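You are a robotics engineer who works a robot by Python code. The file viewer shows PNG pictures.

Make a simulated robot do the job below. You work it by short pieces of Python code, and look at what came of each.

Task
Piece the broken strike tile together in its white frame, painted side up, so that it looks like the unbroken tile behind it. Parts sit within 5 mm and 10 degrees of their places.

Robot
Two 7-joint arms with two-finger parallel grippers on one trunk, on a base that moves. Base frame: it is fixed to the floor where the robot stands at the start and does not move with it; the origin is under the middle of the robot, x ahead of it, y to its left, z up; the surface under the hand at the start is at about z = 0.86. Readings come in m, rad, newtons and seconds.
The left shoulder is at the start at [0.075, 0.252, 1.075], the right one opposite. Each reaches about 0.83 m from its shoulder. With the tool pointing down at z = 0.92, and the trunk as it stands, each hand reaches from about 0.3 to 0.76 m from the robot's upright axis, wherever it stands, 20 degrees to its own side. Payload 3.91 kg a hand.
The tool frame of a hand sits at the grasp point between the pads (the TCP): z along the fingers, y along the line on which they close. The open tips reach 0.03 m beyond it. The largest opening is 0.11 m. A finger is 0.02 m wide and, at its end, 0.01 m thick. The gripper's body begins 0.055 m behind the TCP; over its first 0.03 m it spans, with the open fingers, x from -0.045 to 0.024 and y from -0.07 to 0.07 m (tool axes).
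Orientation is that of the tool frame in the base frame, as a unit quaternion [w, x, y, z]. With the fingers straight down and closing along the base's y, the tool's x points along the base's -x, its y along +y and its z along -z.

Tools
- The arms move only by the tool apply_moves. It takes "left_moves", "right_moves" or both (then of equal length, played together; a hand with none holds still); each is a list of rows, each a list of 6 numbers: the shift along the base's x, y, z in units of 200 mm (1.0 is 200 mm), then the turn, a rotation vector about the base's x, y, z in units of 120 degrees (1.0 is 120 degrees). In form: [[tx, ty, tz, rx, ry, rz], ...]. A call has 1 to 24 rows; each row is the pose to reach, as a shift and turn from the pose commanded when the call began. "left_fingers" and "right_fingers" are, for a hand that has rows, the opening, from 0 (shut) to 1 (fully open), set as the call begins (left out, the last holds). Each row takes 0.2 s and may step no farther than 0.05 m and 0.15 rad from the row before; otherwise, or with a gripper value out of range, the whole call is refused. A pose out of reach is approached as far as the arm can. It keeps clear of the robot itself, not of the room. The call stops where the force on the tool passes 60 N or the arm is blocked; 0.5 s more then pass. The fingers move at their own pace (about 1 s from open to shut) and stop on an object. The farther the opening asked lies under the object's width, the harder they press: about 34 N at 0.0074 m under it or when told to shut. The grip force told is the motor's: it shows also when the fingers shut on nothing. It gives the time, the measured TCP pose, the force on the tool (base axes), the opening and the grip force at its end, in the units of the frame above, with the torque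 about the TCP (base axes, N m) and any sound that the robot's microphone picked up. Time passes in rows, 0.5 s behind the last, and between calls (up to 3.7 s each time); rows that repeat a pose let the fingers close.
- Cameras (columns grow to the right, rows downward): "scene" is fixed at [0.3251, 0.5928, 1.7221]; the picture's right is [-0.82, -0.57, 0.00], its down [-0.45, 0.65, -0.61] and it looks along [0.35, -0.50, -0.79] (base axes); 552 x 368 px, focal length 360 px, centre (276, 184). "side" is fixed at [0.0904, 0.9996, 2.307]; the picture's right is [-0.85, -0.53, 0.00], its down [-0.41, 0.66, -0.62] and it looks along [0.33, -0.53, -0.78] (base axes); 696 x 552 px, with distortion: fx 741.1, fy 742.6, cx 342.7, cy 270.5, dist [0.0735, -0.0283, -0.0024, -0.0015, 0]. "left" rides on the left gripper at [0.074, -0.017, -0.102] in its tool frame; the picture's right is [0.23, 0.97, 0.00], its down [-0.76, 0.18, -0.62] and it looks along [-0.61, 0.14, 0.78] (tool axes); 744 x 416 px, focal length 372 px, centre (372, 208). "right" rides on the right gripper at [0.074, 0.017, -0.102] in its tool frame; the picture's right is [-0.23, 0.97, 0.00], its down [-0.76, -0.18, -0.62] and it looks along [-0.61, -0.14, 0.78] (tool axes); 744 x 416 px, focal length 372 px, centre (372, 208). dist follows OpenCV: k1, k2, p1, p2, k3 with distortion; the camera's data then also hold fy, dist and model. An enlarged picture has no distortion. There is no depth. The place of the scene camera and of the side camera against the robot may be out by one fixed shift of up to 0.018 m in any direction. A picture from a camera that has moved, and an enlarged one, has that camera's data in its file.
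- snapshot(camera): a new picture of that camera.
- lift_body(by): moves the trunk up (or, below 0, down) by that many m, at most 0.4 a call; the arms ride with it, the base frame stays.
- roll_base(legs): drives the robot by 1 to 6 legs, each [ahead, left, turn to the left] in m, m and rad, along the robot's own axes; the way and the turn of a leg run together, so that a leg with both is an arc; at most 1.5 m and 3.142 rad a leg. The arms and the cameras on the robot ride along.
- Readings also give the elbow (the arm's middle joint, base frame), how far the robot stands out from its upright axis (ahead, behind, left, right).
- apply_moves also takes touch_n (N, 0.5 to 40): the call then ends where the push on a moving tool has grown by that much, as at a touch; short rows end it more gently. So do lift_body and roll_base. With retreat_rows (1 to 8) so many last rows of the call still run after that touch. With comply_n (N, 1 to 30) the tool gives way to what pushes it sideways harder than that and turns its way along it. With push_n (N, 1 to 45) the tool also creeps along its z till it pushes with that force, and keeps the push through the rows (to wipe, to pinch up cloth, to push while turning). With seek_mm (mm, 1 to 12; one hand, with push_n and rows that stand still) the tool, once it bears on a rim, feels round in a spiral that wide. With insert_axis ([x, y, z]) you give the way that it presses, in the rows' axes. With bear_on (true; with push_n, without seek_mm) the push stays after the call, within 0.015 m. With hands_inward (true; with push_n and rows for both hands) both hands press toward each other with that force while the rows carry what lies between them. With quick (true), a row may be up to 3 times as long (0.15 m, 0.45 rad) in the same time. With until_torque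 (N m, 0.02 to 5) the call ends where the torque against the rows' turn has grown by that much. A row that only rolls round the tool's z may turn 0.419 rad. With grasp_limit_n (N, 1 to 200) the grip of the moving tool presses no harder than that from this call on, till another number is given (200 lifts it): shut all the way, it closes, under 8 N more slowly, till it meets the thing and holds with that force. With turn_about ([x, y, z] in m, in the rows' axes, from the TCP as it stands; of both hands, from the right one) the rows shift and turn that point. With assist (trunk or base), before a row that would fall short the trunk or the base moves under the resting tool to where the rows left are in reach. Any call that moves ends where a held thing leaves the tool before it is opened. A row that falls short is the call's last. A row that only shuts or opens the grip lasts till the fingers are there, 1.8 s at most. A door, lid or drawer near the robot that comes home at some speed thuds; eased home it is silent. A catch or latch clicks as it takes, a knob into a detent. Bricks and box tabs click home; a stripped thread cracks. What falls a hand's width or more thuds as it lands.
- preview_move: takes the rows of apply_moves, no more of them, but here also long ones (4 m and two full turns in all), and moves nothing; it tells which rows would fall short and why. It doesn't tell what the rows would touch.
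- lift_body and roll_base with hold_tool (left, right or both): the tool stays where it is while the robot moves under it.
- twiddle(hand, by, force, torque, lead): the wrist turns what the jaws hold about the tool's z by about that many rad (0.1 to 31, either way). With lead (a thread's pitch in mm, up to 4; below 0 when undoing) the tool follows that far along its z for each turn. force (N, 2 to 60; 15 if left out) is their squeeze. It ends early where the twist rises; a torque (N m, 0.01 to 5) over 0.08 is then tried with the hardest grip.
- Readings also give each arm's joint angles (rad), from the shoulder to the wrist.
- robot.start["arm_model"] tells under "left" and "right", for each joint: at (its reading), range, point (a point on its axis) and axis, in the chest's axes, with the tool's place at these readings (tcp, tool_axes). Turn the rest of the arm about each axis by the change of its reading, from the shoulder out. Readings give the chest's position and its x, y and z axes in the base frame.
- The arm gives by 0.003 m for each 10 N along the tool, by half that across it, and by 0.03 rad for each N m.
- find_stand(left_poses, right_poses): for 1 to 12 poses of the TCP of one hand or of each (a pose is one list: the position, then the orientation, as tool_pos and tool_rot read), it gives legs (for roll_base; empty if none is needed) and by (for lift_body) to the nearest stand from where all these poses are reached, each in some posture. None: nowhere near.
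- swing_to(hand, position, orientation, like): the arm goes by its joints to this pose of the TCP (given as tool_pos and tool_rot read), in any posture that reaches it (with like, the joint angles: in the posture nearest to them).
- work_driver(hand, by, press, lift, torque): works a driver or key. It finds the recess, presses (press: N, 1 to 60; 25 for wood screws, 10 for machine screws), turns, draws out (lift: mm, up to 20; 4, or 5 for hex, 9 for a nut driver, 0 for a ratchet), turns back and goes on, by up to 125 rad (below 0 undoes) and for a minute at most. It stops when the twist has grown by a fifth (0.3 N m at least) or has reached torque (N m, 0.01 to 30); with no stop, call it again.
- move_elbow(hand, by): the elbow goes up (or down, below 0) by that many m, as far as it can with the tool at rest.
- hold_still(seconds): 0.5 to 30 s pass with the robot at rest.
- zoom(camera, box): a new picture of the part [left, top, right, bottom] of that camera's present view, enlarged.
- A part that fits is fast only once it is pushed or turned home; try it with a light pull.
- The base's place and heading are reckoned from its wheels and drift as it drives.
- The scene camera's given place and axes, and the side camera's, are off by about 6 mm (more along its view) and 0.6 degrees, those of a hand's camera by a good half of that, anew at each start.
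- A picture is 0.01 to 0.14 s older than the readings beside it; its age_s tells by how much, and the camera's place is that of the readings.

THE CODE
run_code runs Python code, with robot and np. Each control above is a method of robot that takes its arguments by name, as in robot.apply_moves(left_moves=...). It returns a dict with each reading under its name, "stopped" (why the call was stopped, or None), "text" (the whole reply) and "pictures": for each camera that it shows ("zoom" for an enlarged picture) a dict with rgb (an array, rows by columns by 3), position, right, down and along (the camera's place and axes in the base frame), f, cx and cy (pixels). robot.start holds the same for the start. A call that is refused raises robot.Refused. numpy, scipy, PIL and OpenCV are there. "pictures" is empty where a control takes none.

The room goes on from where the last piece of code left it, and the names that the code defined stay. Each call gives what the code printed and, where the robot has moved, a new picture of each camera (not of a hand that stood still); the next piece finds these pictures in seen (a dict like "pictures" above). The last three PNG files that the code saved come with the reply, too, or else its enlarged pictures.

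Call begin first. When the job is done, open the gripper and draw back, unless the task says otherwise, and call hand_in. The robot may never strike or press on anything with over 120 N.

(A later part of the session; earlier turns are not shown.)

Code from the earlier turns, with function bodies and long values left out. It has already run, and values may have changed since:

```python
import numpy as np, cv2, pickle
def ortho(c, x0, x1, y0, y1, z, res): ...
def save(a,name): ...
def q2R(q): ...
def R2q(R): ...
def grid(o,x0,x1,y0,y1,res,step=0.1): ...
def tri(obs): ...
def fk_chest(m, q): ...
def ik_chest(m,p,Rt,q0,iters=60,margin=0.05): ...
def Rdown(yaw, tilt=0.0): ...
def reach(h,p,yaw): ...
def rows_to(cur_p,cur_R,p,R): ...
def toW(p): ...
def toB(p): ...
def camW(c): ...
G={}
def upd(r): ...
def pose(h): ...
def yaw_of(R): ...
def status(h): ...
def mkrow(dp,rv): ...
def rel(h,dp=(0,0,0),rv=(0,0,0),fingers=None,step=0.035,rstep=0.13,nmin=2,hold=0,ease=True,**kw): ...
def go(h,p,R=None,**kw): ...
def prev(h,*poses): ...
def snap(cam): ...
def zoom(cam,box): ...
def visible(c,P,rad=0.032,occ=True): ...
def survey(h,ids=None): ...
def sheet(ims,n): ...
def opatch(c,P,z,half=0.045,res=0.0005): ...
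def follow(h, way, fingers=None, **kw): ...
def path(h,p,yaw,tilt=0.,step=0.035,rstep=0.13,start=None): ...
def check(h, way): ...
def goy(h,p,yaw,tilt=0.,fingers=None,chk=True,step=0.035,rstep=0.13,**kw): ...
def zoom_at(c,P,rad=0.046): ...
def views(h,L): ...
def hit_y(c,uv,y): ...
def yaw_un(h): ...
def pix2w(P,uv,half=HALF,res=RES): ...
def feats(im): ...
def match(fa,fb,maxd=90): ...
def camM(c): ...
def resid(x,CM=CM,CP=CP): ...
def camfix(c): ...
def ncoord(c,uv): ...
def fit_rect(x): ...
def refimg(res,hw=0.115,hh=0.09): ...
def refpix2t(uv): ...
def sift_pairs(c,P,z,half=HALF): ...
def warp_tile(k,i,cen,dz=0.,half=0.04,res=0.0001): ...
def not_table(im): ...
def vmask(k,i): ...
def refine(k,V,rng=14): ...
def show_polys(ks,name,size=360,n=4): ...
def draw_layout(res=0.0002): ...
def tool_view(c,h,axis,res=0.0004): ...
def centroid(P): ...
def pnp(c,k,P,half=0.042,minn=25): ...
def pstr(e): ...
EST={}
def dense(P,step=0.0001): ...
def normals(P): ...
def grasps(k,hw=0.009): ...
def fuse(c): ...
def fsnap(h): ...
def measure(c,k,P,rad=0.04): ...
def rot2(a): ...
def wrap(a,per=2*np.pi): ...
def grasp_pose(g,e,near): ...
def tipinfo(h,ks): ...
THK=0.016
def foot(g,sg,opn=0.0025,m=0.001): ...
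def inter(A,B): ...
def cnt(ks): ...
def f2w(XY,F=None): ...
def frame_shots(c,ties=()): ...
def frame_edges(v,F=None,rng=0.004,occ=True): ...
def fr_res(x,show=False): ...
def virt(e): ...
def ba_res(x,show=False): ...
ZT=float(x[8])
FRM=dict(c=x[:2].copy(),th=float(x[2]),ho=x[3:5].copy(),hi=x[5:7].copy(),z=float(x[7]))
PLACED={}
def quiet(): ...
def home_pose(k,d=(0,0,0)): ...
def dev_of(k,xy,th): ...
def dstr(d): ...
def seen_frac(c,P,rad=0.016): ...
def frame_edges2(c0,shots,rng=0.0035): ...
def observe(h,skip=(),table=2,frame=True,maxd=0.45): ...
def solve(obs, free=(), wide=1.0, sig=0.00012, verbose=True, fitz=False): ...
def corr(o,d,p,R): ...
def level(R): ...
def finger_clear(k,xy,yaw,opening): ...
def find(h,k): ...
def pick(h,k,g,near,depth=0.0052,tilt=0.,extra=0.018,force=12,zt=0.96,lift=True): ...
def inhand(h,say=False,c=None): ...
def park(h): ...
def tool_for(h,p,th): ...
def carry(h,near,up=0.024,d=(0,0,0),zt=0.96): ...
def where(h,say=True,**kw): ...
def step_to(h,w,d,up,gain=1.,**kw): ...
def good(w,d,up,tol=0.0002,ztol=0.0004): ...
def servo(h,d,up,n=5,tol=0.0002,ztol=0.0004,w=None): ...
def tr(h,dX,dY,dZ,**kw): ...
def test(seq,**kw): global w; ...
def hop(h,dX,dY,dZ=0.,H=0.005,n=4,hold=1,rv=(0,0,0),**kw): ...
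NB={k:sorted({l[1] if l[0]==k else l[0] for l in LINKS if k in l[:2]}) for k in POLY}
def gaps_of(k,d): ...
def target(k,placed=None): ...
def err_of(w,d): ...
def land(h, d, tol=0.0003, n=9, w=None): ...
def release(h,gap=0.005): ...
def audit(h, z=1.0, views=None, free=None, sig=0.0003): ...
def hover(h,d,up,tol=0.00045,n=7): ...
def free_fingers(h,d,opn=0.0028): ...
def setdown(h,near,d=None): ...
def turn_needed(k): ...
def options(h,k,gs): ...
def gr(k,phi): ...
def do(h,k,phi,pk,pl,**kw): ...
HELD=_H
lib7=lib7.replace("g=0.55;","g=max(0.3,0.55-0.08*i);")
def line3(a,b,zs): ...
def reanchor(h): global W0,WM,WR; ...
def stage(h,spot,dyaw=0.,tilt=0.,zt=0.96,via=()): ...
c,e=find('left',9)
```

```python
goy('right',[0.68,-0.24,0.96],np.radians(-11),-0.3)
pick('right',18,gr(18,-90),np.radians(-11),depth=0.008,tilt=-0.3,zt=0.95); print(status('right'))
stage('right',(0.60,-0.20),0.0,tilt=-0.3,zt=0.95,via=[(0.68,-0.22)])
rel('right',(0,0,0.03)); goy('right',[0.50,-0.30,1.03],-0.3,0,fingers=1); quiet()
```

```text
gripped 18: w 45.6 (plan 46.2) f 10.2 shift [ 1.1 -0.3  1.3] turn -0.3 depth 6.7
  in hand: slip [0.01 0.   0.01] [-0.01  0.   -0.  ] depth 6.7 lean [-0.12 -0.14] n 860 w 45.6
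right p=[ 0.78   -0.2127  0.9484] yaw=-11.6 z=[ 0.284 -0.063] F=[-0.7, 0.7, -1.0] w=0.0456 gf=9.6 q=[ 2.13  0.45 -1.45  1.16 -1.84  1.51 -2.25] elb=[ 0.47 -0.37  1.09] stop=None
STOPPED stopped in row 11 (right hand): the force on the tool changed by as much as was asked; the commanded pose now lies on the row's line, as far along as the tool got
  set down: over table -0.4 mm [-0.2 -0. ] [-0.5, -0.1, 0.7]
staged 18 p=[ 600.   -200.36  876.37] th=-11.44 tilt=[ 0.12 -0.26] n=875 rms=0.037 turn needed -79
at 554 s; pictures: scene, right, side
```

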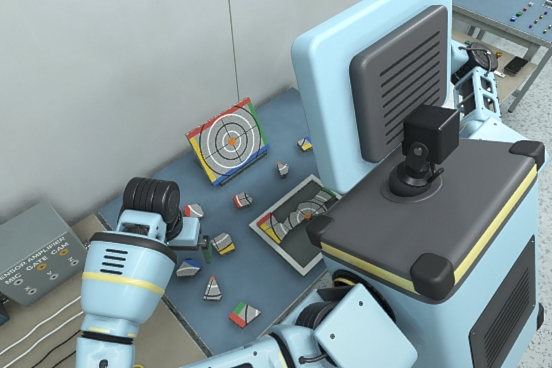

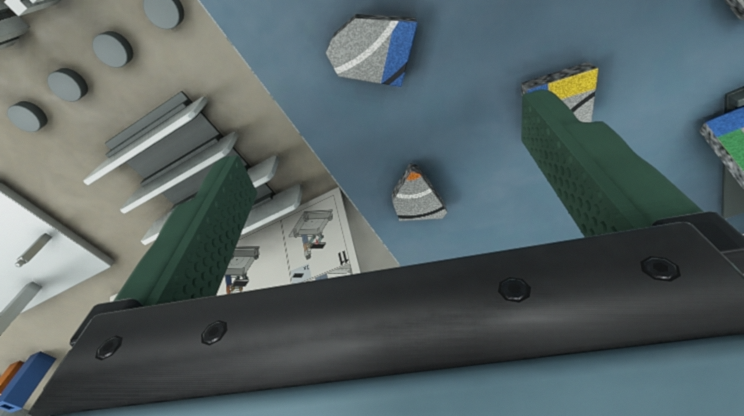

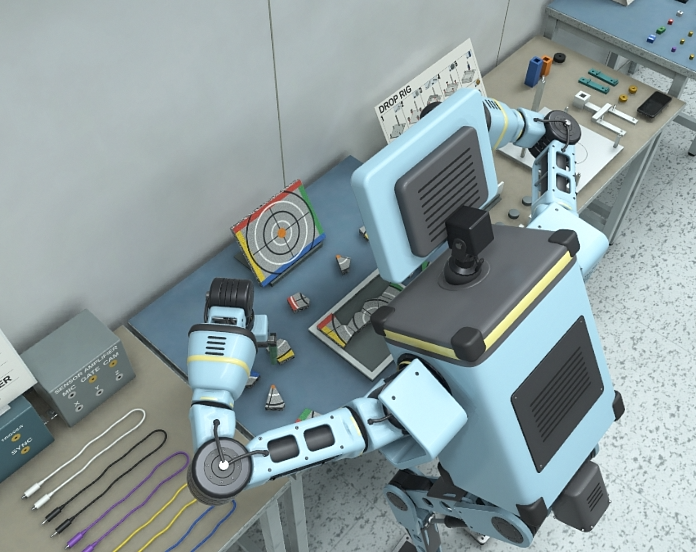

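```python
r=upd(robot.roll_base(legs=[[-0.11,0,0]])); print(r['stopped'],G['robot x, y, heading'])
PARK={'left':([0.38,0.36,1.03],0.),'right':([0.38,-0.33,1.03],-0.3)}
goy('right',[0.38,-0.04,1.02],0,0.12); reanchor('right')
obs,s=audit('right',z=1.02)
print(options('right',16,[gr(16,4)]))
do('right',16,4,25,3); quiet()
```

```text
None [0.1098, 0.1913, -0.18]
reanchor [11, 13, 6, 2, 10] [-0.2  1.4] mm -0.11 deg; dz 0.8
audit [2, 6, 10, 11, 13] changes {} sd [0.07 0.05 1.31] [{'0X-1': (28, -0.0), '0X+1': (56, -0.01), '0Y+1': (105, 0.01)}]
['phi 4 pick -154 place -177']
gripped 16: w 47.3 (plan 48.0) f 10.2 shift [ 0.1  0.2 -0.5] turn -0.1 depth 5.2
  in hand: slip [-0.   -0.   -0.01] [0.01 0.   0.01] depth 5.2 lean [0.16 0.03] n 617 w 47.3
target (-0.65 -0.88 -0.08deg) {6: 2.19}
  at (-0.75 -0.06 -0.46deg) up 26.10 lean [0.   0.28] sd [0.07 0.08 0.06] F [0.4, -0.5, 0.0] refs [2, 6, 10, 11, 13] 59 
  at (-1.05 -1.08 0.03deg) up 7.96 lean [-0.31 -0.09] sd [0.07 0.07 0.06] F [0.8, 0.9, -0.6] refs [2, 6, 10, 11, 13] 55 
  at (-0.48 -0.25 0.03deg) up 9.11 lean [-0.31 -0.1 ] sd [0.07 0.07 0.06] F [-0.8, -0.5, 0.2] refs [2, 6, 10, 11, 13] 58 
  at (-1.04 -0.78 0.02deg) up 8.41 lean [-0.3  -0.07] sd [0.07 0.07 0.06] F [-0.1, -0.4, -0.2] refs [2, 6, 10, 11, 13] 56 
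  at (-0.97 -0.79 0.04deg) up 2.03 lean [-0.35 -0.12] sd [0.08 0.07 0.07] F [0.0, 0.1, 0.1] refs [2, 6, 10, 11, 13] 52 
  at (-0.94 -0.71 0.03deg) up 0.24 lean [-0.27 -0.06] sd [0.08 0.07 0.07] F [0.1, -0.9, 0.8] refs [2, 6, 10, 11, 13] 52 
  at (-0.97 -0.67 0.00deg) up 0.19 lean [ 0.05 -0.3 ] sd [0.08 0.07 0.07] F [0.7, 0.7, 1.3] refs [2, 6, 10, 11, 13] 52 
  at (-0.23 -1.34 -0.00deg) up 0.27 lean [ 0.03 -0.4 ] sd [0.08 0.07 0.07] F [0.2, 0.5, -0.5] refs [2, 6, 10, 11, 13] 50 
  at (-0.31 -1.24 0.01deg) up 0.22 lean [ 0.03 -0.33] sd [0.08 0.07 0.07] F [0.1, 0.8, 1.6] refs [2, 6, 10, 11, 13] 50 
  at (-1.08 -0.70 0.00deg) up 0.22 lean [ 0.05 -0.32] sd [0.08 0.07 0.07] F [0.7, 0.1, 1.9] refs [2, 6, 10, 11, 13] 52 
  at (-1.10 -0.75 0.00deg) up 0.17 lean [ 0.04 -0.33] sd [0.08 0.07 0.07] F [0.2, 0.3, 2.9] refs [2, 6, 10, 11, 13] 52 
  at (-1.08 -0.79 0.00deg) up 0.20 lean [ 0.07 -0.35] sd [0.08 0.07 0.07] F [-0.2, 0.3, 1.2] refs [2, 6, 10, 11, 13] 52 
  at (-0.45 -1.32 -0.00deg) up 0.21 lean [ 0.12 -0.28] sd [0.08 0.07 0.07] F [-0.1, -0.6, 1.7] refs [2, 6, 10, 11, 13] 53 
  at (-0.48 -1.35 -0.01deg) up 0.21 lean [ 0.07 -0.33] sd [0.08 0.07 0.07] F [0.3, 0.1, 1.6] refs [2, 6, 10, 11, 13] 53 
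released 16: (-0.52 -1.35 0.04deg) up 0.12 lean [0.17 0.09] gaps {6: 2.54} None []
audit [2, 6, 10, 11, 13, 14, 16] changes {} sd [0.08 0.05 1.36] [{'0X-1': (25, -0.04), '0X+1': (42, -0.02), '0Y+1': (114, 0.0)}]
at 603 s; pictures: scene, right, left, side
```

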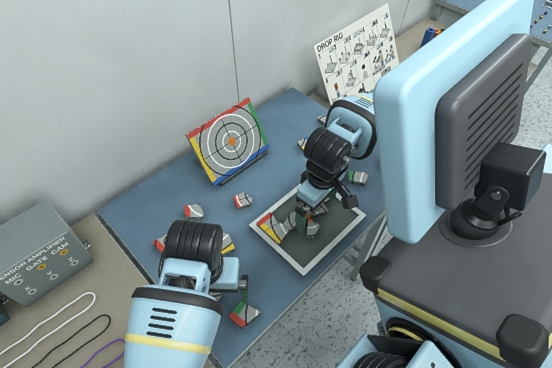

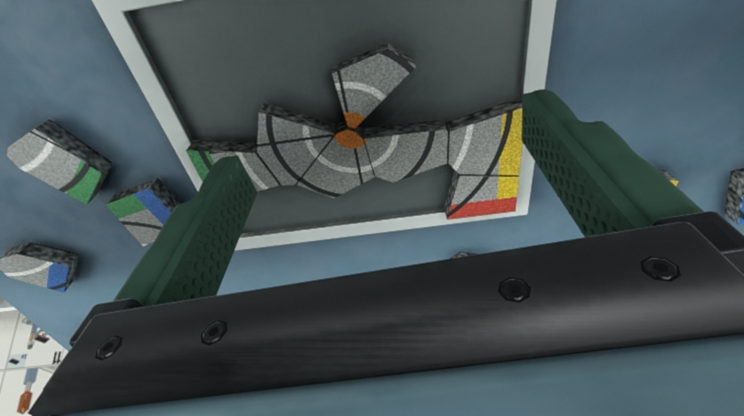

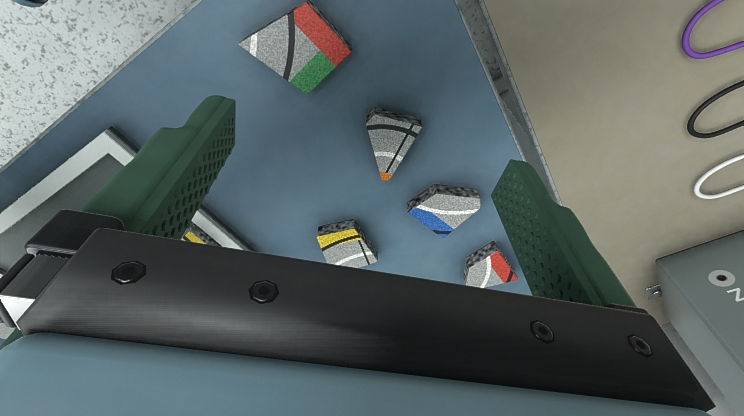

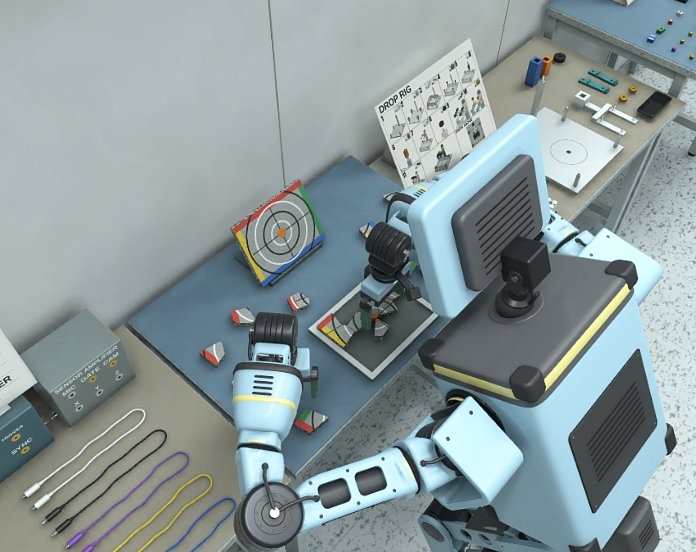

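```python
lib7=lib7.replace("(2.5 if (a in POCKET","(1.4 if (a in POCKET"); exec(lib7)
def regrip(h,k,g,near,**kw):
    p,th=home_pose(k,PLACED[k]); EST[k]=dict(p=p,th=th); pick(h,k,g,near,lift=False,**kw)
regrip('right',16,gr(16,4),np.radians(3),extra=0.012)
rel('right',(0,0,0.003),hold=2); w=where('right')
LW=0.223
def fine(h,dX,dY,dZ=0.,dth=0.,H=0.,**kw):
    e=rot2(FRM['th'])@[dX,dY]; f=0.19/LW
    return hop(h,dX*f,dY*f,dZ,H=H,rv=[e[1]/LW,-e[0]/LW,dth],**kw)
for dd in [(0,0),(0,0.3),(0,0.3),(0,0.3),(0.3,0),(0.3,0),(-0.3,0),(-0.3,0),(-0.3,0),(0,-0.3),(0,-0.3),(0,0.3),(0.3,0)]:
    w0=w; fine('right',dd[0]/1000,dd[1]/1000,n=1,hold=0); w=where('right',False,frame=False)
    print(dd,'->',np.round(np.r_[w['d'][:2]-w0['d'][:2],w['up']-w0['up']]*1000,2),'turn %.2f'%np.degrees(w['d'][2]-w0['d'][2]),'lean',np.round(level(w['R'])-level(w0['R']),2))
print(dstr(w['d']),w['up'],dstr(target(16))); quiet()
```

```text
gripped 16: w 47.3 (plan 48.0) f 10.0 shift [-0.1 -0.5  0. ] turn -0.0 depth 5.4
  at (-0.01 -1.31 0.05deg) up 2.22 lean [0.18 0.1 ] sd [0.07 0.07 0.07] F [0.3, -0.6, -0.8] refs [2, 6, 10, 11, 13] 54 
(0, 0) -> [0.03 0.07 0.02] turn -0.00 lean [ 0.   -0.01]
(0, 0.3) -> [ 0.01 -0.04 -0.02] turn 0.01 lean [-0.    0.01]
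(0, 0.3) -> [-0.01  0.13 -0.1 ] turn -0.00 lean [-0.37 -0.38]
(0, 0.3) -> [0.01 1.29 0.65] turn 0.01 lean [ 0.01 -0.  ]
(0.3, 0) -> [ 0.04 -0.54 -0.6 ] turn -0.01 lean [0.01 0.04]
(0.3, 0) -> [ 0.76  0.8  -0.1 ] turn 0.01 lean [-0.01 -0.02]
(-0.3, 0) -> [-0.74 -0.78  0.76] turn 0.01 lean [ 0.04 -0.01]
(-0.3, 0) -> [-0.    0.05  0.05] turn 0.01 lean [-0.01 -0.02]
(-0.3, 0) -> [ 0.03  0.01 -0.03] turn -0.00 lean [0.01 0.01]
(0, -0.3) -> [-0.7  -0.71 -0.21] turn -0.01 lean [0.02 0.03]
(0, -0.3) -> [-0.04 -0.02  0.02] turn -0.00 lean [ 0. -0.]
(0, 0.3) -> [0.03 0.04 0.02] turn -0.01 lean [-0.02 -0.02]
(0.3, 0) -> [ 0.79  0.81 -0.13] turn 0.02 lean [-0.   -0.01]
(0.20 -0.19 0.07deg) 0.0025404066833595307 (-0.36 -0.40 -0.13deg)
at 623 s; pictures: scene, right, side
```

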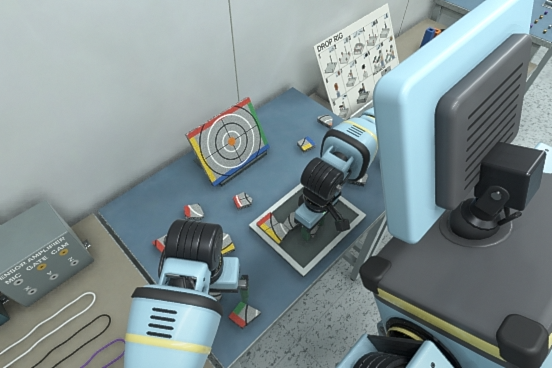

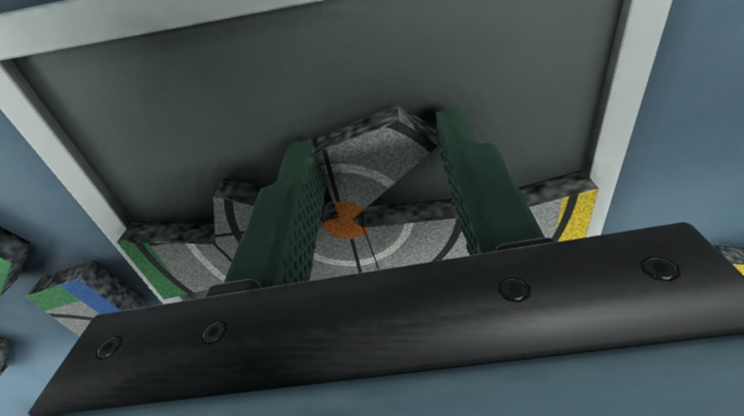

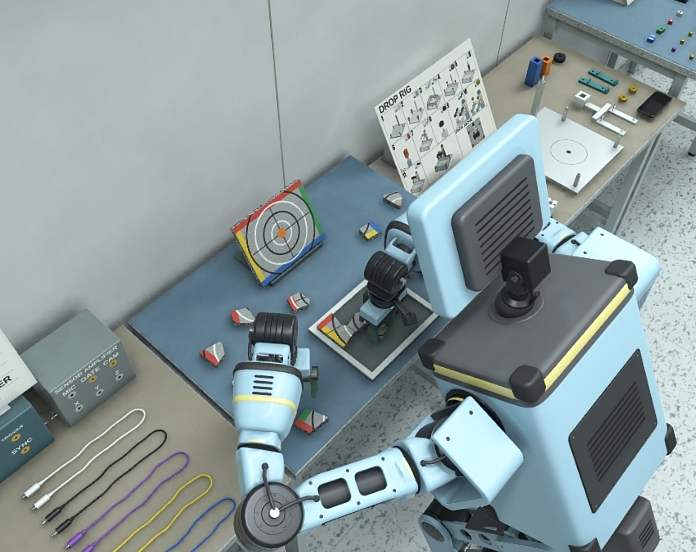

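```python
d=target(16)
e=d-w['d']; hop('right',e[0]*0.7,e[1]*0.7,-w['up']-0.001,H=0,n=4,hold=3,rv=[-LW*0-0.3e-3*2/LW*0,0,0]); w=where('right',frame=False)
for i in range(6):
    if err_of(w,d)<0.00025: break
    e=d-w['d']; hop('right',e[0]*0.8,e[1]*0.8,0,H=0,n=2,hold=3); w=where('right',frame=False)
quiet()
```

```text
at (-0.66 -0.91 0.06deg) up 0.15 lean [-0.16 -0.18] sd [0.1  0.08 0.11] F [0.0, 0.1, 2.6] refs [2, 6, 10, 11, 13] 0 
  at (-0.64 -0.94 0.08deg) up 0.16 lean [-0.16 -0.17] sd [0.1  0.08 0.11] F [0.8, -0.6, 2.1] refs [2, 6, 10, 11, 13] 0 
  at (-0.23 -0.53 0.03deg) up 0.13 lean [-0.06 -0.17] sd [0.09 0.08 0.1 ] F [1.0, 1.4, 2.7] refs [2, 6, 10, 11, 13] 0
at 628 s; pictures: scene, side
```

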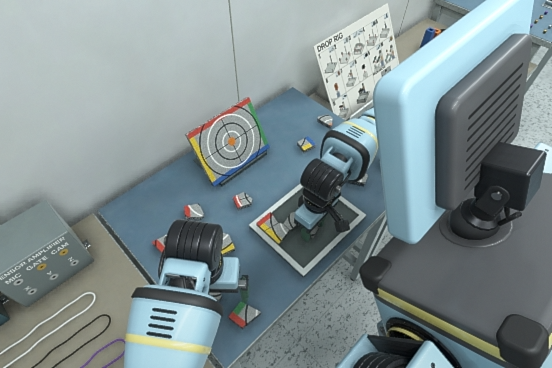

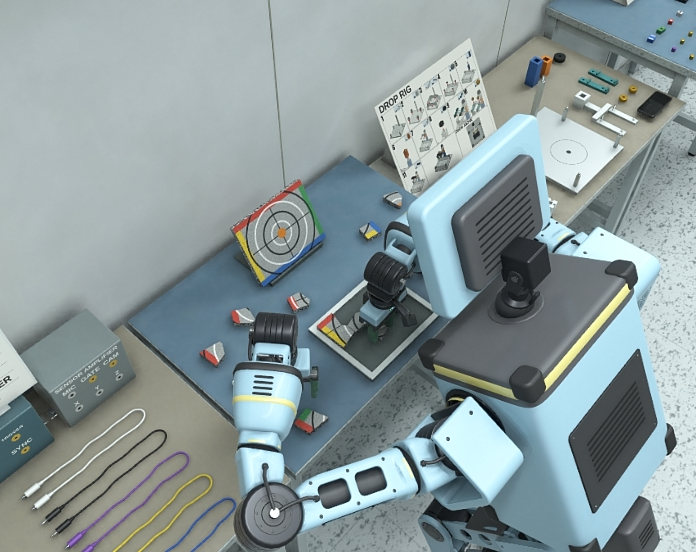

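```python
lib10=r'''
def land(h,d,tol=0.00028,n=10,w=None):
    w=w or where(h); e=d-w['d']
    r=hop(h,e[0]*0.6,e[1]*0.6,-max(w['up'],0)-0.0009,H=0,n=4,hold=3,rv=[0,0,e[2] if abs(e[2])>0.006 else 0])
    for i in range(n):
        if r['stopped']: raise RuntimeError(r['stopped'])
        w=where(h); F=G[h+'_ft_force']
        if F[2]>9 or np.hypot(F[0],F[1])>8: rel(h,(0,0,0.003)); raise RuntimeError('presses')
        if w['up']<0.0006 and err_of(w,d)<tol+i*0.00003: return w
        e=d-w['d']; dz=np.clip((F[2]-2.5)*0.0002,-0.0006,0.0006)-(w['up'] if w['up']>0.0006 else 0)
        r=hop(h,e[0]*0.7,e[1]*0.7,dz,H=0,n=2,hold=3,rv=[0,0,e[2]*0.8 if abs(e[2])>0.006 else 0])
    raise RuntimeError('did not settle')
'''
open('lib10.py','w').write(lib10); exec(lib10)
release('right'); audit('right')
print(options('right',20,[gr(20,47),gr(20,-171)]))
quiet()
```

```text
released 16: (-0.21 -0.49 0.06deg) up 0.09 lean [0.16 0.09] gaps {6: 1.58} None []
audit [2, 6, 10, 11, 13, 14, 16] changes {} sd [0.08 0.05 1.31] [{'0X-1': (26, -0.02), '0X+1': (42, -0.02), '0Y+1': (114, -0.01)}]
['phi 47 pick -95 place -134', 'phi -171 pick -133 place -172']
at 631 s; pictures: scene, right, side
```

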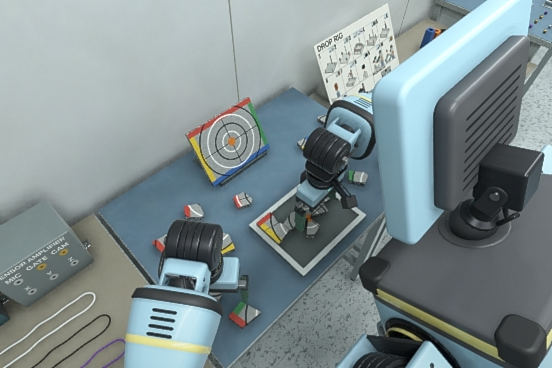

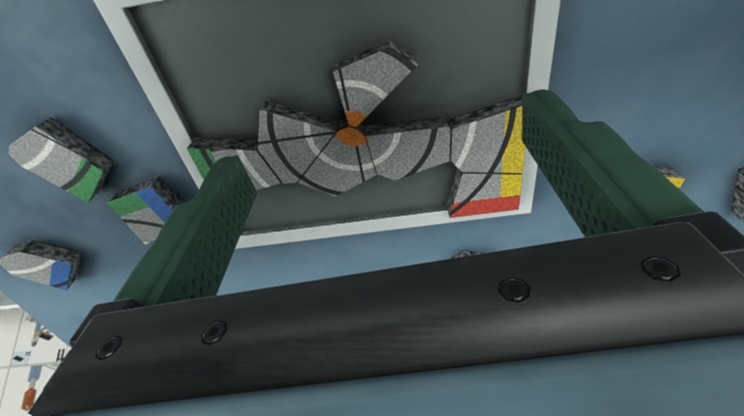

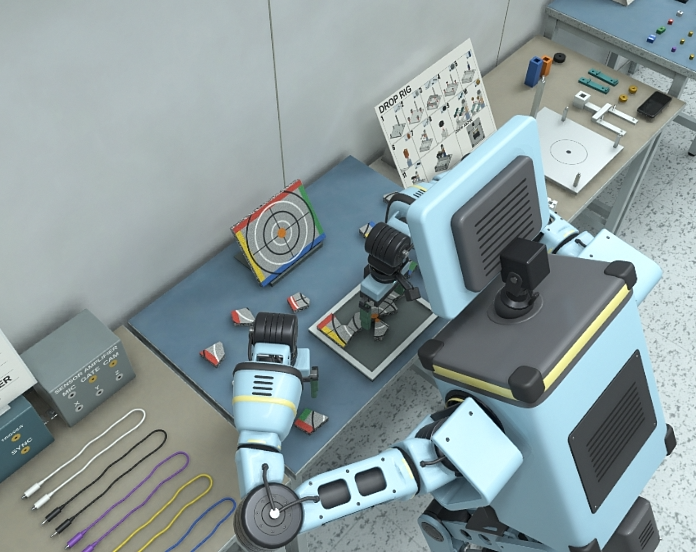

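```python
p,th=home_pose(20)
for yaw in (-172,8,-134,46):
    print(yaw,check('right',path('right',[p[0],p[1],0.912],np.radians(yaw))))
print(check('right',path('right',[0.378,-0.326,0.90],np.radians(-133))))
quiet()
```

```text
-172 every row is in reach
8 every row is in reach
-134 every row is in reach
46 every row is in reach
every row is in reach
at 631 s; pictures: scene, side
```

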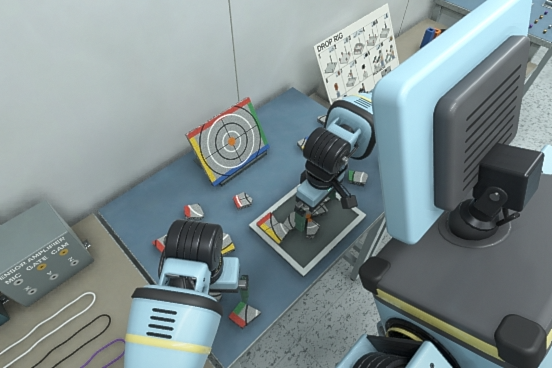

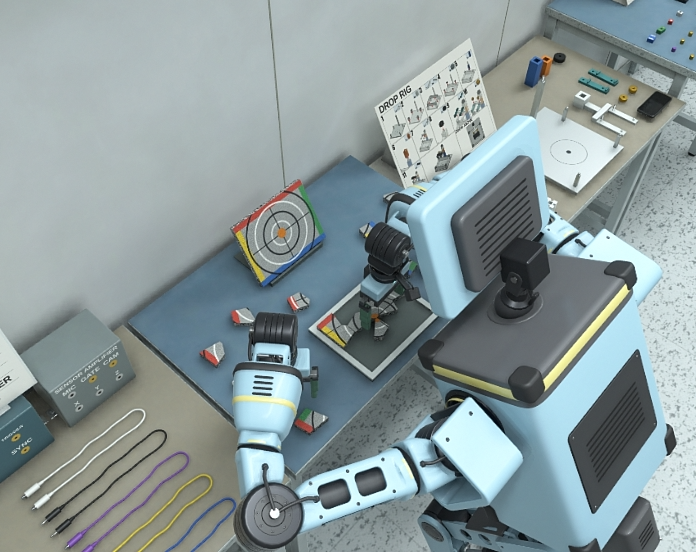

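```python
lib11=r'''
def bottom_dev(h,w):
    k=HELD[h]['k']; return dev_of(k,w['p']-w['R'].apply([0,0,THK]),w['d'][2]+FRM['th'])
def mingap(h,w,wall):
    g=gaps_of(HELD[h]['k'],bottom_dev(h,w)); v=[x for j,x in g.items() if (j==0)==wall]
    return min(v) if v else 9
def nudge(h,w,d,up,g=0.6,H=0.):
    e=d-bottom_dev(h,w)
    return hop(h,e[0]*g,e[1]*g,(up-w['up'])*0.7,H=H,n=2,hold=2,rv=[0,0,e[2]*0.7 if abs(e[2])>0.006 else 0])
def pass_level(h,d,w,top,to,wall,need=0.55):
    # get the shard's lower edge past the height `top` (neighbours or rim)
    for tr_ in range(7):
        for i in range(7):
            if mingap(h,w,wall)>need-0.03*i and top+0.0004<w['up']<top+0.0035 and err_of(w,d)<0.0009: break
            nudge(h,w,d,top+0.0018,g=max(0.35,0.65-0.06*i)); w=where(h)
        dz=w['up']-to; r=rel(h,(0,0,-dz),nmin=max(3,int(dz/0.001)),ease=False,hold=2,touch_n=3.5); w=where(h)
        if w['up']<top-0.0009: return w
        print('  met an edge, gaps',gaps_of(HELD[h]['k'],bottom_dev(h,w)))
        if not r['stopped']: rel(h,(0,0,w['up']-to),hold=1)
        nudge(h,w,d,top+0.0025,g=0.8); w=where(h); need=min(0.9,need+0.1)
    raise RuntimeError('does not go in')
def sink(h,w,to):
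    dz=w['up']-to
    if dz>0.0005:
        r=rel(h,(0,0,-dz),nmin=max(2,int(dz/0.0013)),ease=False,hold=1,touch_n=3.5); w=where(h)
    return w
def approach(h,near,d):
    k=HELD[h]['k']
    if near is not None: carry(h,near,up=0.025,d=d)
    w=where(h); step_to(h,w,d,0.0185,step=0.004); w=where(h)
    if np.abs(level(w['R'])).max()>0.55: step_to(h,w,d,0.0185,gain=0.7); w=where(h)
    if any(j in PLACED for j in NB[k]): w=pass_level(h,d,w,THK,0.0125,False)
    return w
def setdown(h,near,d=None):
    k=HELD[h]['k']; d=target(k) if d is None else np.asarray(d,float); print('target',dstr(d),gaps_of(k,d))
    bad=free_fingers(h,d)
    if bad: raise RuntimeError('no room for the fingers: %s'%bad)
    w=approach(h,near,d)
    if 0 in NB[k]:
        w=sink(h,w,0.0075); w=pass_level(h,d,w,0.0056,0.002,True,need=0.45)
    else: w=sink(h,w,0.002)
    if w['up']>0.004: raise RuntimeError('held up on the way down')
    w=land(h,d,w=w); release(h)
'''
open('lib11.py','w').write(lib11); exec(lib11)
do('right',20,-171,-133,-172); quiet()
```

```text
gripped 20: w 48.5 (plan 48.7) f 10.0 shift [ 0.   0.1 -0. ] turn 0.0 depth 5.3
  in hand: slip [ 0.01  0.   -0.02] [-0.01  0.01 -0.01] depth 5.3 lean [0.09 0.13] n 819 w 48.5
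target (-0.27 -0.41 0.06deg) {16: 1.18, 0: 0.77}
  at (-1.16 -1.21 0.09deg) up 24.67 lean [0.44 0.2 ] sd [0.12 0.12 0.09] F [-0.1, -0.6, -1.7] refs [16] 96 
  at (-0.20 0.01 0.06deg) up 17.66 lean [ 0.04 -0.01] sd [0.1  0.1  0.09] F [-0.2, 0.1, -0.8] refs [16] 112 
  at (0.46 -0.44 0.07deg) up 13.17 lean [ 0.14 -0.02] sd [0.1  0.1  0.09] F [-0.6, 0.6, -0.2] refs [16] 101 
  at (0.12 -0.70 0.08deg) up 7.28 lean [ 0.05 -0.02] sd [0.1  0.1  0.09] F [0.8, -0.5, -1.1] refs [16] 98 
  at (0.04 -0.18 0.05deg) up 2.00 lean [ 0.05 -0.05] sd [0.1  0.1  0.09] F [0.3, -1.2, -1.4] refs [16] 96 
  at (-0.60 -0.97 0.04deg) up -0.33 lean [ 0.1  -0.01] sd [0.1  0.1  0.09] F [-0.1, -0.2, 2.8] refs [16] 98 
  at (-0.34 -0.66 0.04deg) up -0.33 lean [ 0.14 -0.01] sd [0.1  0.1  0.09] F [-1.5, 0.6, 2.7] refs [16] 128 
released 20: (-0.25 -0.49 0.08deg) up -0.25 lean [0.18 0.  ] gaps {16: 1.26, 0: 0.68} None []
audit [16, 20] changes {16: '(-0.23 -0.42 0.05deg)>(-0.18 -0.26 0.07deg)'} sd [0.05 0.1  1.35] [{'0X-1': (31, -0.01), '0X+1': (12, -0.0), '0Y-1': (125, 0.0)}]
at 665 s; pictures: scene, right, side
```

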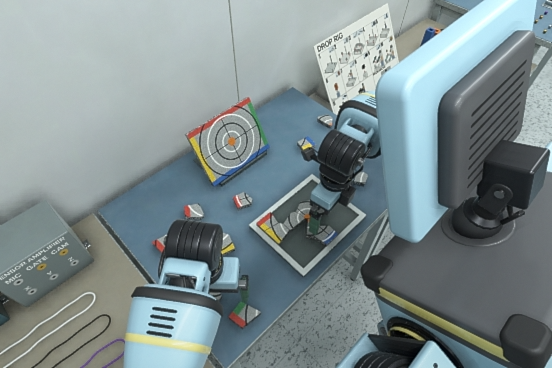

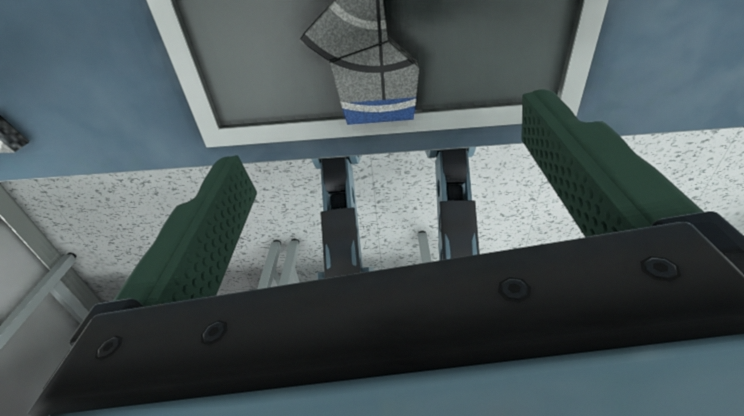

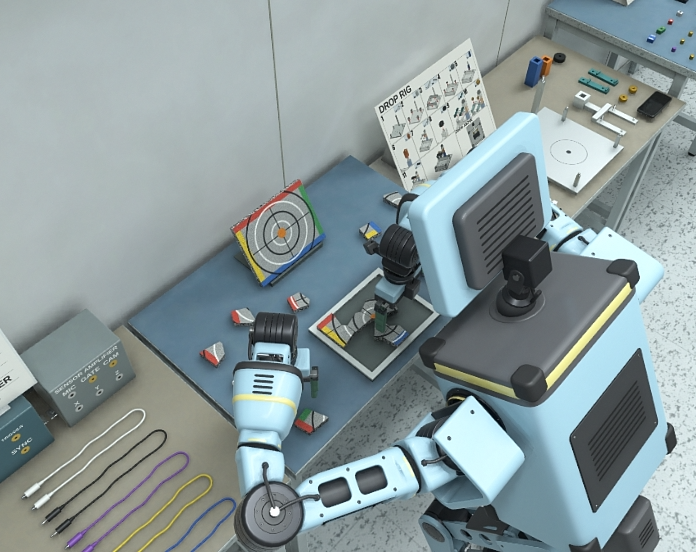

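```python
print(options('right',18,[gr(18,85),gr(18,1)]),options('right',17,[gr(17,-90)]))
do('right',18,85,-17,-96)
quiet()
```

```text
['phi 85 pick -17 place -96', 'phi 1 pick -100 place -179'] ['phi -90 pick -222 place -91']
gripped 18: w 45.6 (plan 46.2) f 10.4 shift [ 0.1 -0.4  0.8] turn 0.6 depth 5.1
  in hand: slip [0.01 0.   0.01] [ 0. -0.  0.] depth 5.1 lean [-0.31 -0.18] n 884 w 45.6
target (-0.29 -0.31 0.04deg) {0: 0.88}
  at (0.70 2.46 -0.00deg) up 27.44 lean [0.03 0.31] sd [0.07 0.09 0.1 ] F [-0.2, 0.6, -1.0] refs [2, 6, 10, 14, 20] 49 
  at (-0.50 -0.15 0.01deg) up 17.74 lean [-0.33 -0.03] sd [0.07 0.09 0.1 ] F [0.0, 0.5, -0.7] refs [2, 10, 14, 20] 23 
  at (-0.78 -1.16 -0.01deg) up 8.42 lean [-0.39 -0.06] sd [0.07 0.13 0.11] F [-1.0, -0.2, -0.4] refs [2, 10, 14] 22 
  at (-0.09 -0.29 -0.04deg) up 7.67 lean [-0.35 -0.06] sd [0.07 0.13 0.11] F [0.0, 0.2, -1.2] refs [2, 10, 14] 22 
  at (-0.03 -0.17 -0.03deg) up 1.66 lean [-0.35 -0.02] sd [0.07 0.13 0.1 ] F [-0.1, 0.0, -1.3] refs [2, 10, 14] 20 
  at (-0.78 -0.35 -0.03deg) up -0.21 lean [-0.21  0.24] sd [0.07 0.14 0.1 ] F [0.5, 0.3, 3.7] refs [2, 10, 14] 20 
  at (-0.50 -0.19 -0.06deg) up -0.17 lean [-0.14  0.19] sd [0.07 0.14 0.1 ] F [-0.5, 1.8, 3.4] refs [2, 10, 14] 21 
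released 18: (-0.49 -0.17 -0.04deg) up -0.12 lean [-0.14  0.2 ] gaps {0: 0.7} None []
audit [2, 6, 10, 11, 13, 14, 16, 18, 20] changes {} sd [0.06 0.11 1.51] [{'0Y-1': (72, 0.01), '0Y+1': (38, -0.0)}]
at 700 s; pictures: scene, right, side
```

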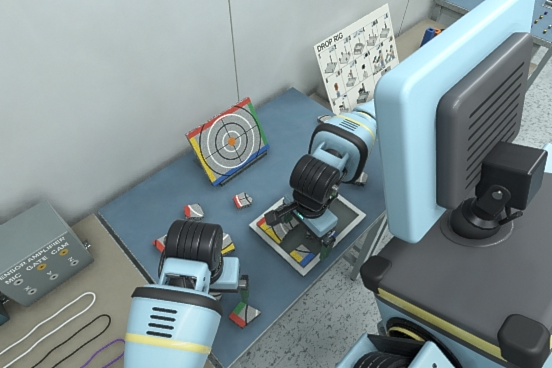

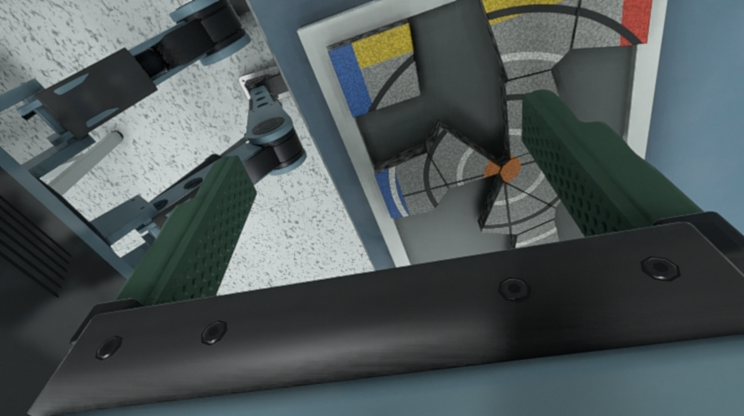

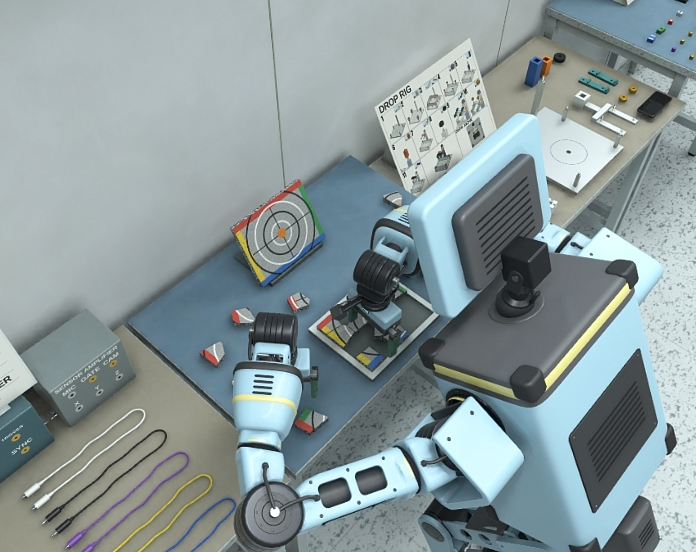

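```python
do('right',17,-90,-222,-91)
quiet()
```

```text
gripped 17: w 53.6 (plan 54.3) f 10.5 shift [0.  0.6 0. ] turn 0.4 depth 5.1
  in hand: slip [-0.01 -0.   -0.  ] [-0. -0.  0.] depth 5.1 lean [-0.18  0.29] n 1025 w 53.6
target (-0.46 -0.50 0.11deg) {16: 1.5, 20: 1.36, 0: 0.67, 18: 1.24}
  at (-1.21 2.40 0.11deg) up 25.69 lean [-0.01 -0.9 ] sd [0.05 0.06 0.07] F [-0.5, 0.2, -0.3] refs [2, 6, 10, 14, 16, 18, 20] 89 
  at (-0.64 -0.91 0.12deg) up 18.70 lean [-0.06 -0.18] sd [0.05 0.07 0.07] F [-0.2, -0.8, -1.9] refs [2, 6, 10, 16, 18, 20] 65 
  at (-0.47 -0.67 0.12deg) up 12.04 lean [-0.05 -0.2 ] sd [0.04 0.07 0.07] F [0.2, 0.3, -0.8] refs [2, 6, 10, 16, 18, 20] 66 
  at (-0.60 -0.62 0.12deg) up 7.98 lean [-0.04 -0.22] sd [0.04 0.07 0.07] F [0.1, 0.0, -1.0] refs [2, 6, 10, 16, 18, 20] 61 
  at (-0.15 -0.75 0.13deg) up 1.58 lean [-0.08 -0.18] sd [0.04 0.07 0.06] F [0.8, 0.0, -0.8] refs [2, 6, 10, 16, 18, 20] 34 
  at (-0.72 -0.74 0.13deg) up 0.13 lean [-0.03 -0.25] sd [0.04 0.07 0.06] F [0.3, -0.5, 2.7] refs [2, 6, 10, 16, 18, 20] 34 
  at (-0.73 -0.75 0.12deg) up 0.14 lean [-0.03 -0.25] sd [0.04 0.07 0.06] F [0.3, -0.5, 2.3] refs [2, 6, 10, 16, 18, 20] 34 
  at (-0.75 -0.75 0.11deg) up 0.16 lean [-0.02 -0.26] sd [0.04 0.07 0.06] F [0.7, -0.4, 3.5] refs [2, 6, 10, 16, 18, 20] 33 
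  at (-0.52 -0.55 0.11deg) up 0.15 lean [-0.01 -0.3 ] sd [0.04 0.07 0.06] F [-1.3, 1.1, 2.1] refs [2, 6, 10, 16, 18, 20] 32 
released 17: (-0.41 -0.56 0.11deg) up 0.14 lean [-0.03 -0.26] gaps {16: 1.52, 20: 1.32, 0: 0.6, 18: 1.29} None []
audit [6, 10, 11, 13, 16, 17, 18, 20] changes {} sd [0.05 0.11 1.26] [{'0Y-1': (72, 0.01), '0Y+1': (33, 0.0)}]
at 735 s; pictures: scene, right, side
```

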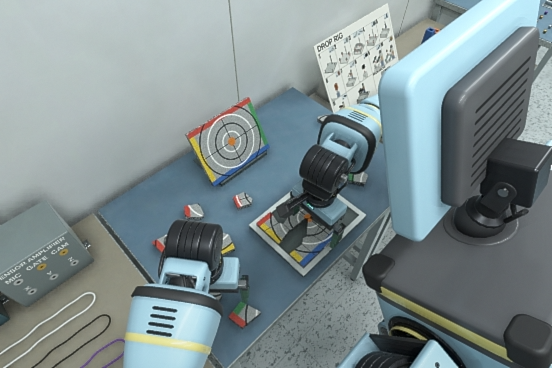

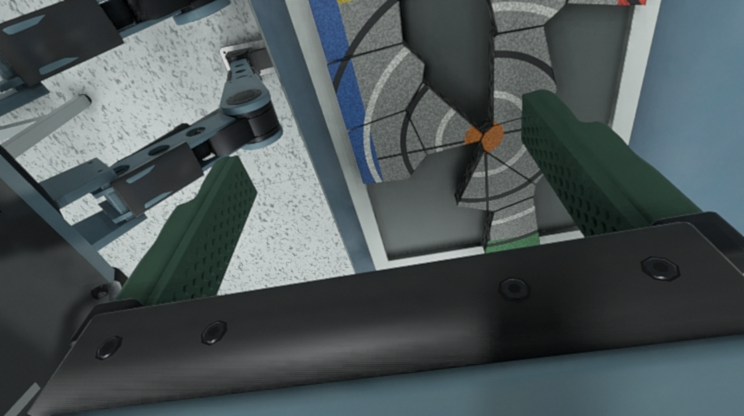

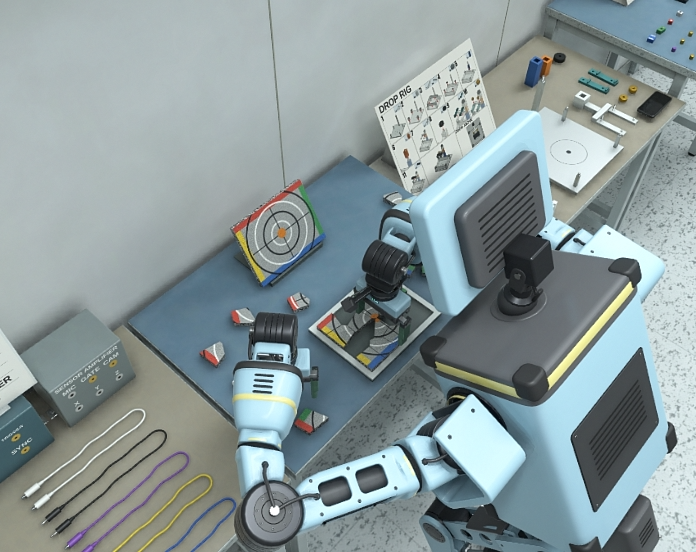

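```python
park('right')
print(options('left',5,[gr(5,123)]),options('left',9,[gr(9,9)]),options('left',4,[gr(4,8)]))
do('left',5,123,49,-58)
quiet()
```

```text
['phi 123 pick -131 place -238', 'phi 123 pick 49 place -58'] ['phi 9 pick -103 place -172'] ['phi 8 pick -99 place -172']
gripped 5: w 49.8 (plan 50.0) f 9.5 shift [ 0.3  0.2 -0.2] turn -0.0 depth 5.3
  in hand: slip [-0.01 -0.01  0.01] [ 0.   -0.02  0.01] depth 5.3 lean [ 0.03 -0.  ] n 1076 w 49.8
target (-0.02 -0.39 -0.05deg) {0: 0.79, 20: 1.43}
  at (-1.25 1.94 -0.20deg) up 24.39 lean [0.17 0.32] sd [0.07 0.08 0.1 ] F [-0.7, -0.3, 0.3] refs [6, 10, 11, 13, 16, 20] 73 
  at (0.24 -0.59 -0.20deg) up 18.66 lean [-0.03  0.02] sd [0.08 0.08 0.09] F [0.3, 0.0, 0.0] refs [6, 10, 11, 13, 16, 20] 73 
  at (0.25 -0.43 -0.20deg) up 13.12 lean [-0.03  0.02] sd [0.08 0.08 0.09] F [0.5, -1.0, -1.2] refs [6, 10, 11, 13, 16, 20] 66 
  at (-0.01 -0.66 -0.22deg) up 7.31 lean [-0.08  0.03] sd [0.08 0.08 0.1 ] F [-0.2, 0.9, -1.1] refs [6, 10, 11, 13, 16, 20] 56 
  at (-0.14 -0.64 -0.19deg) up 2.17 lean [-0.01  0.03] sd [0.09 0.08 0.1 ] F [-0.4, -0.9, -1.3] refs [6, 10, 13, 16, 20] 51 
  at (-0.24 -0.58 -0.19deg) up -0.08 lean [-0.04  0.03] sd [0.09 0.08 0.11] F [0.2, 0.1, 2.7] refs [6, 10, 13, 16, 20] 40 
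  at (0.25 -0.15 -0.18deg) up -0.07 lean [-0.04  0.05] sd [0.09 0.08 0.11] F [0.2, 1.6, 2.9] refs [6, 10, 13, 16, 20] 41 
  at (0.27 -0.17 -0.18deg) up -0.05 lean [-0.03  0.03] sd [0.09 0.08 0.11] F [0.7, 0.9, 1.4] refs [6, 10, 13, 16, 20] 41 
  at (0.29 -0.16 -0.18deg) up -0.06 lean [-0.05  0.02] sd [0.09 0.08 0.11] F [0.4, 0.2, 3.0] refs [6, 10, 13, 16, 20] 41 
  at (0.00 -0.60 -0.19deg) up -0.05 lean [-0.04  0.07] sd [0.09 0.08 0.11] F [1.5, -0.9, 2.5] refs [6, 10, 13, 16, 20] 41 
released 5: (-0.03 -0.62 -0.21deg) up -0.03 lean [-0.01  0.05] gaps {0: 0.5, 20: 1.38} None []
audit [2, 5, 6, 10, 11, 13, 14, 16, 20] changes {} sd [0.08 0.07 1.28] [{'0X+1': (72, 0.0), '0Y+1': (90, 0.07)}]
at 774 s; pictures: scene, right, left, side
```

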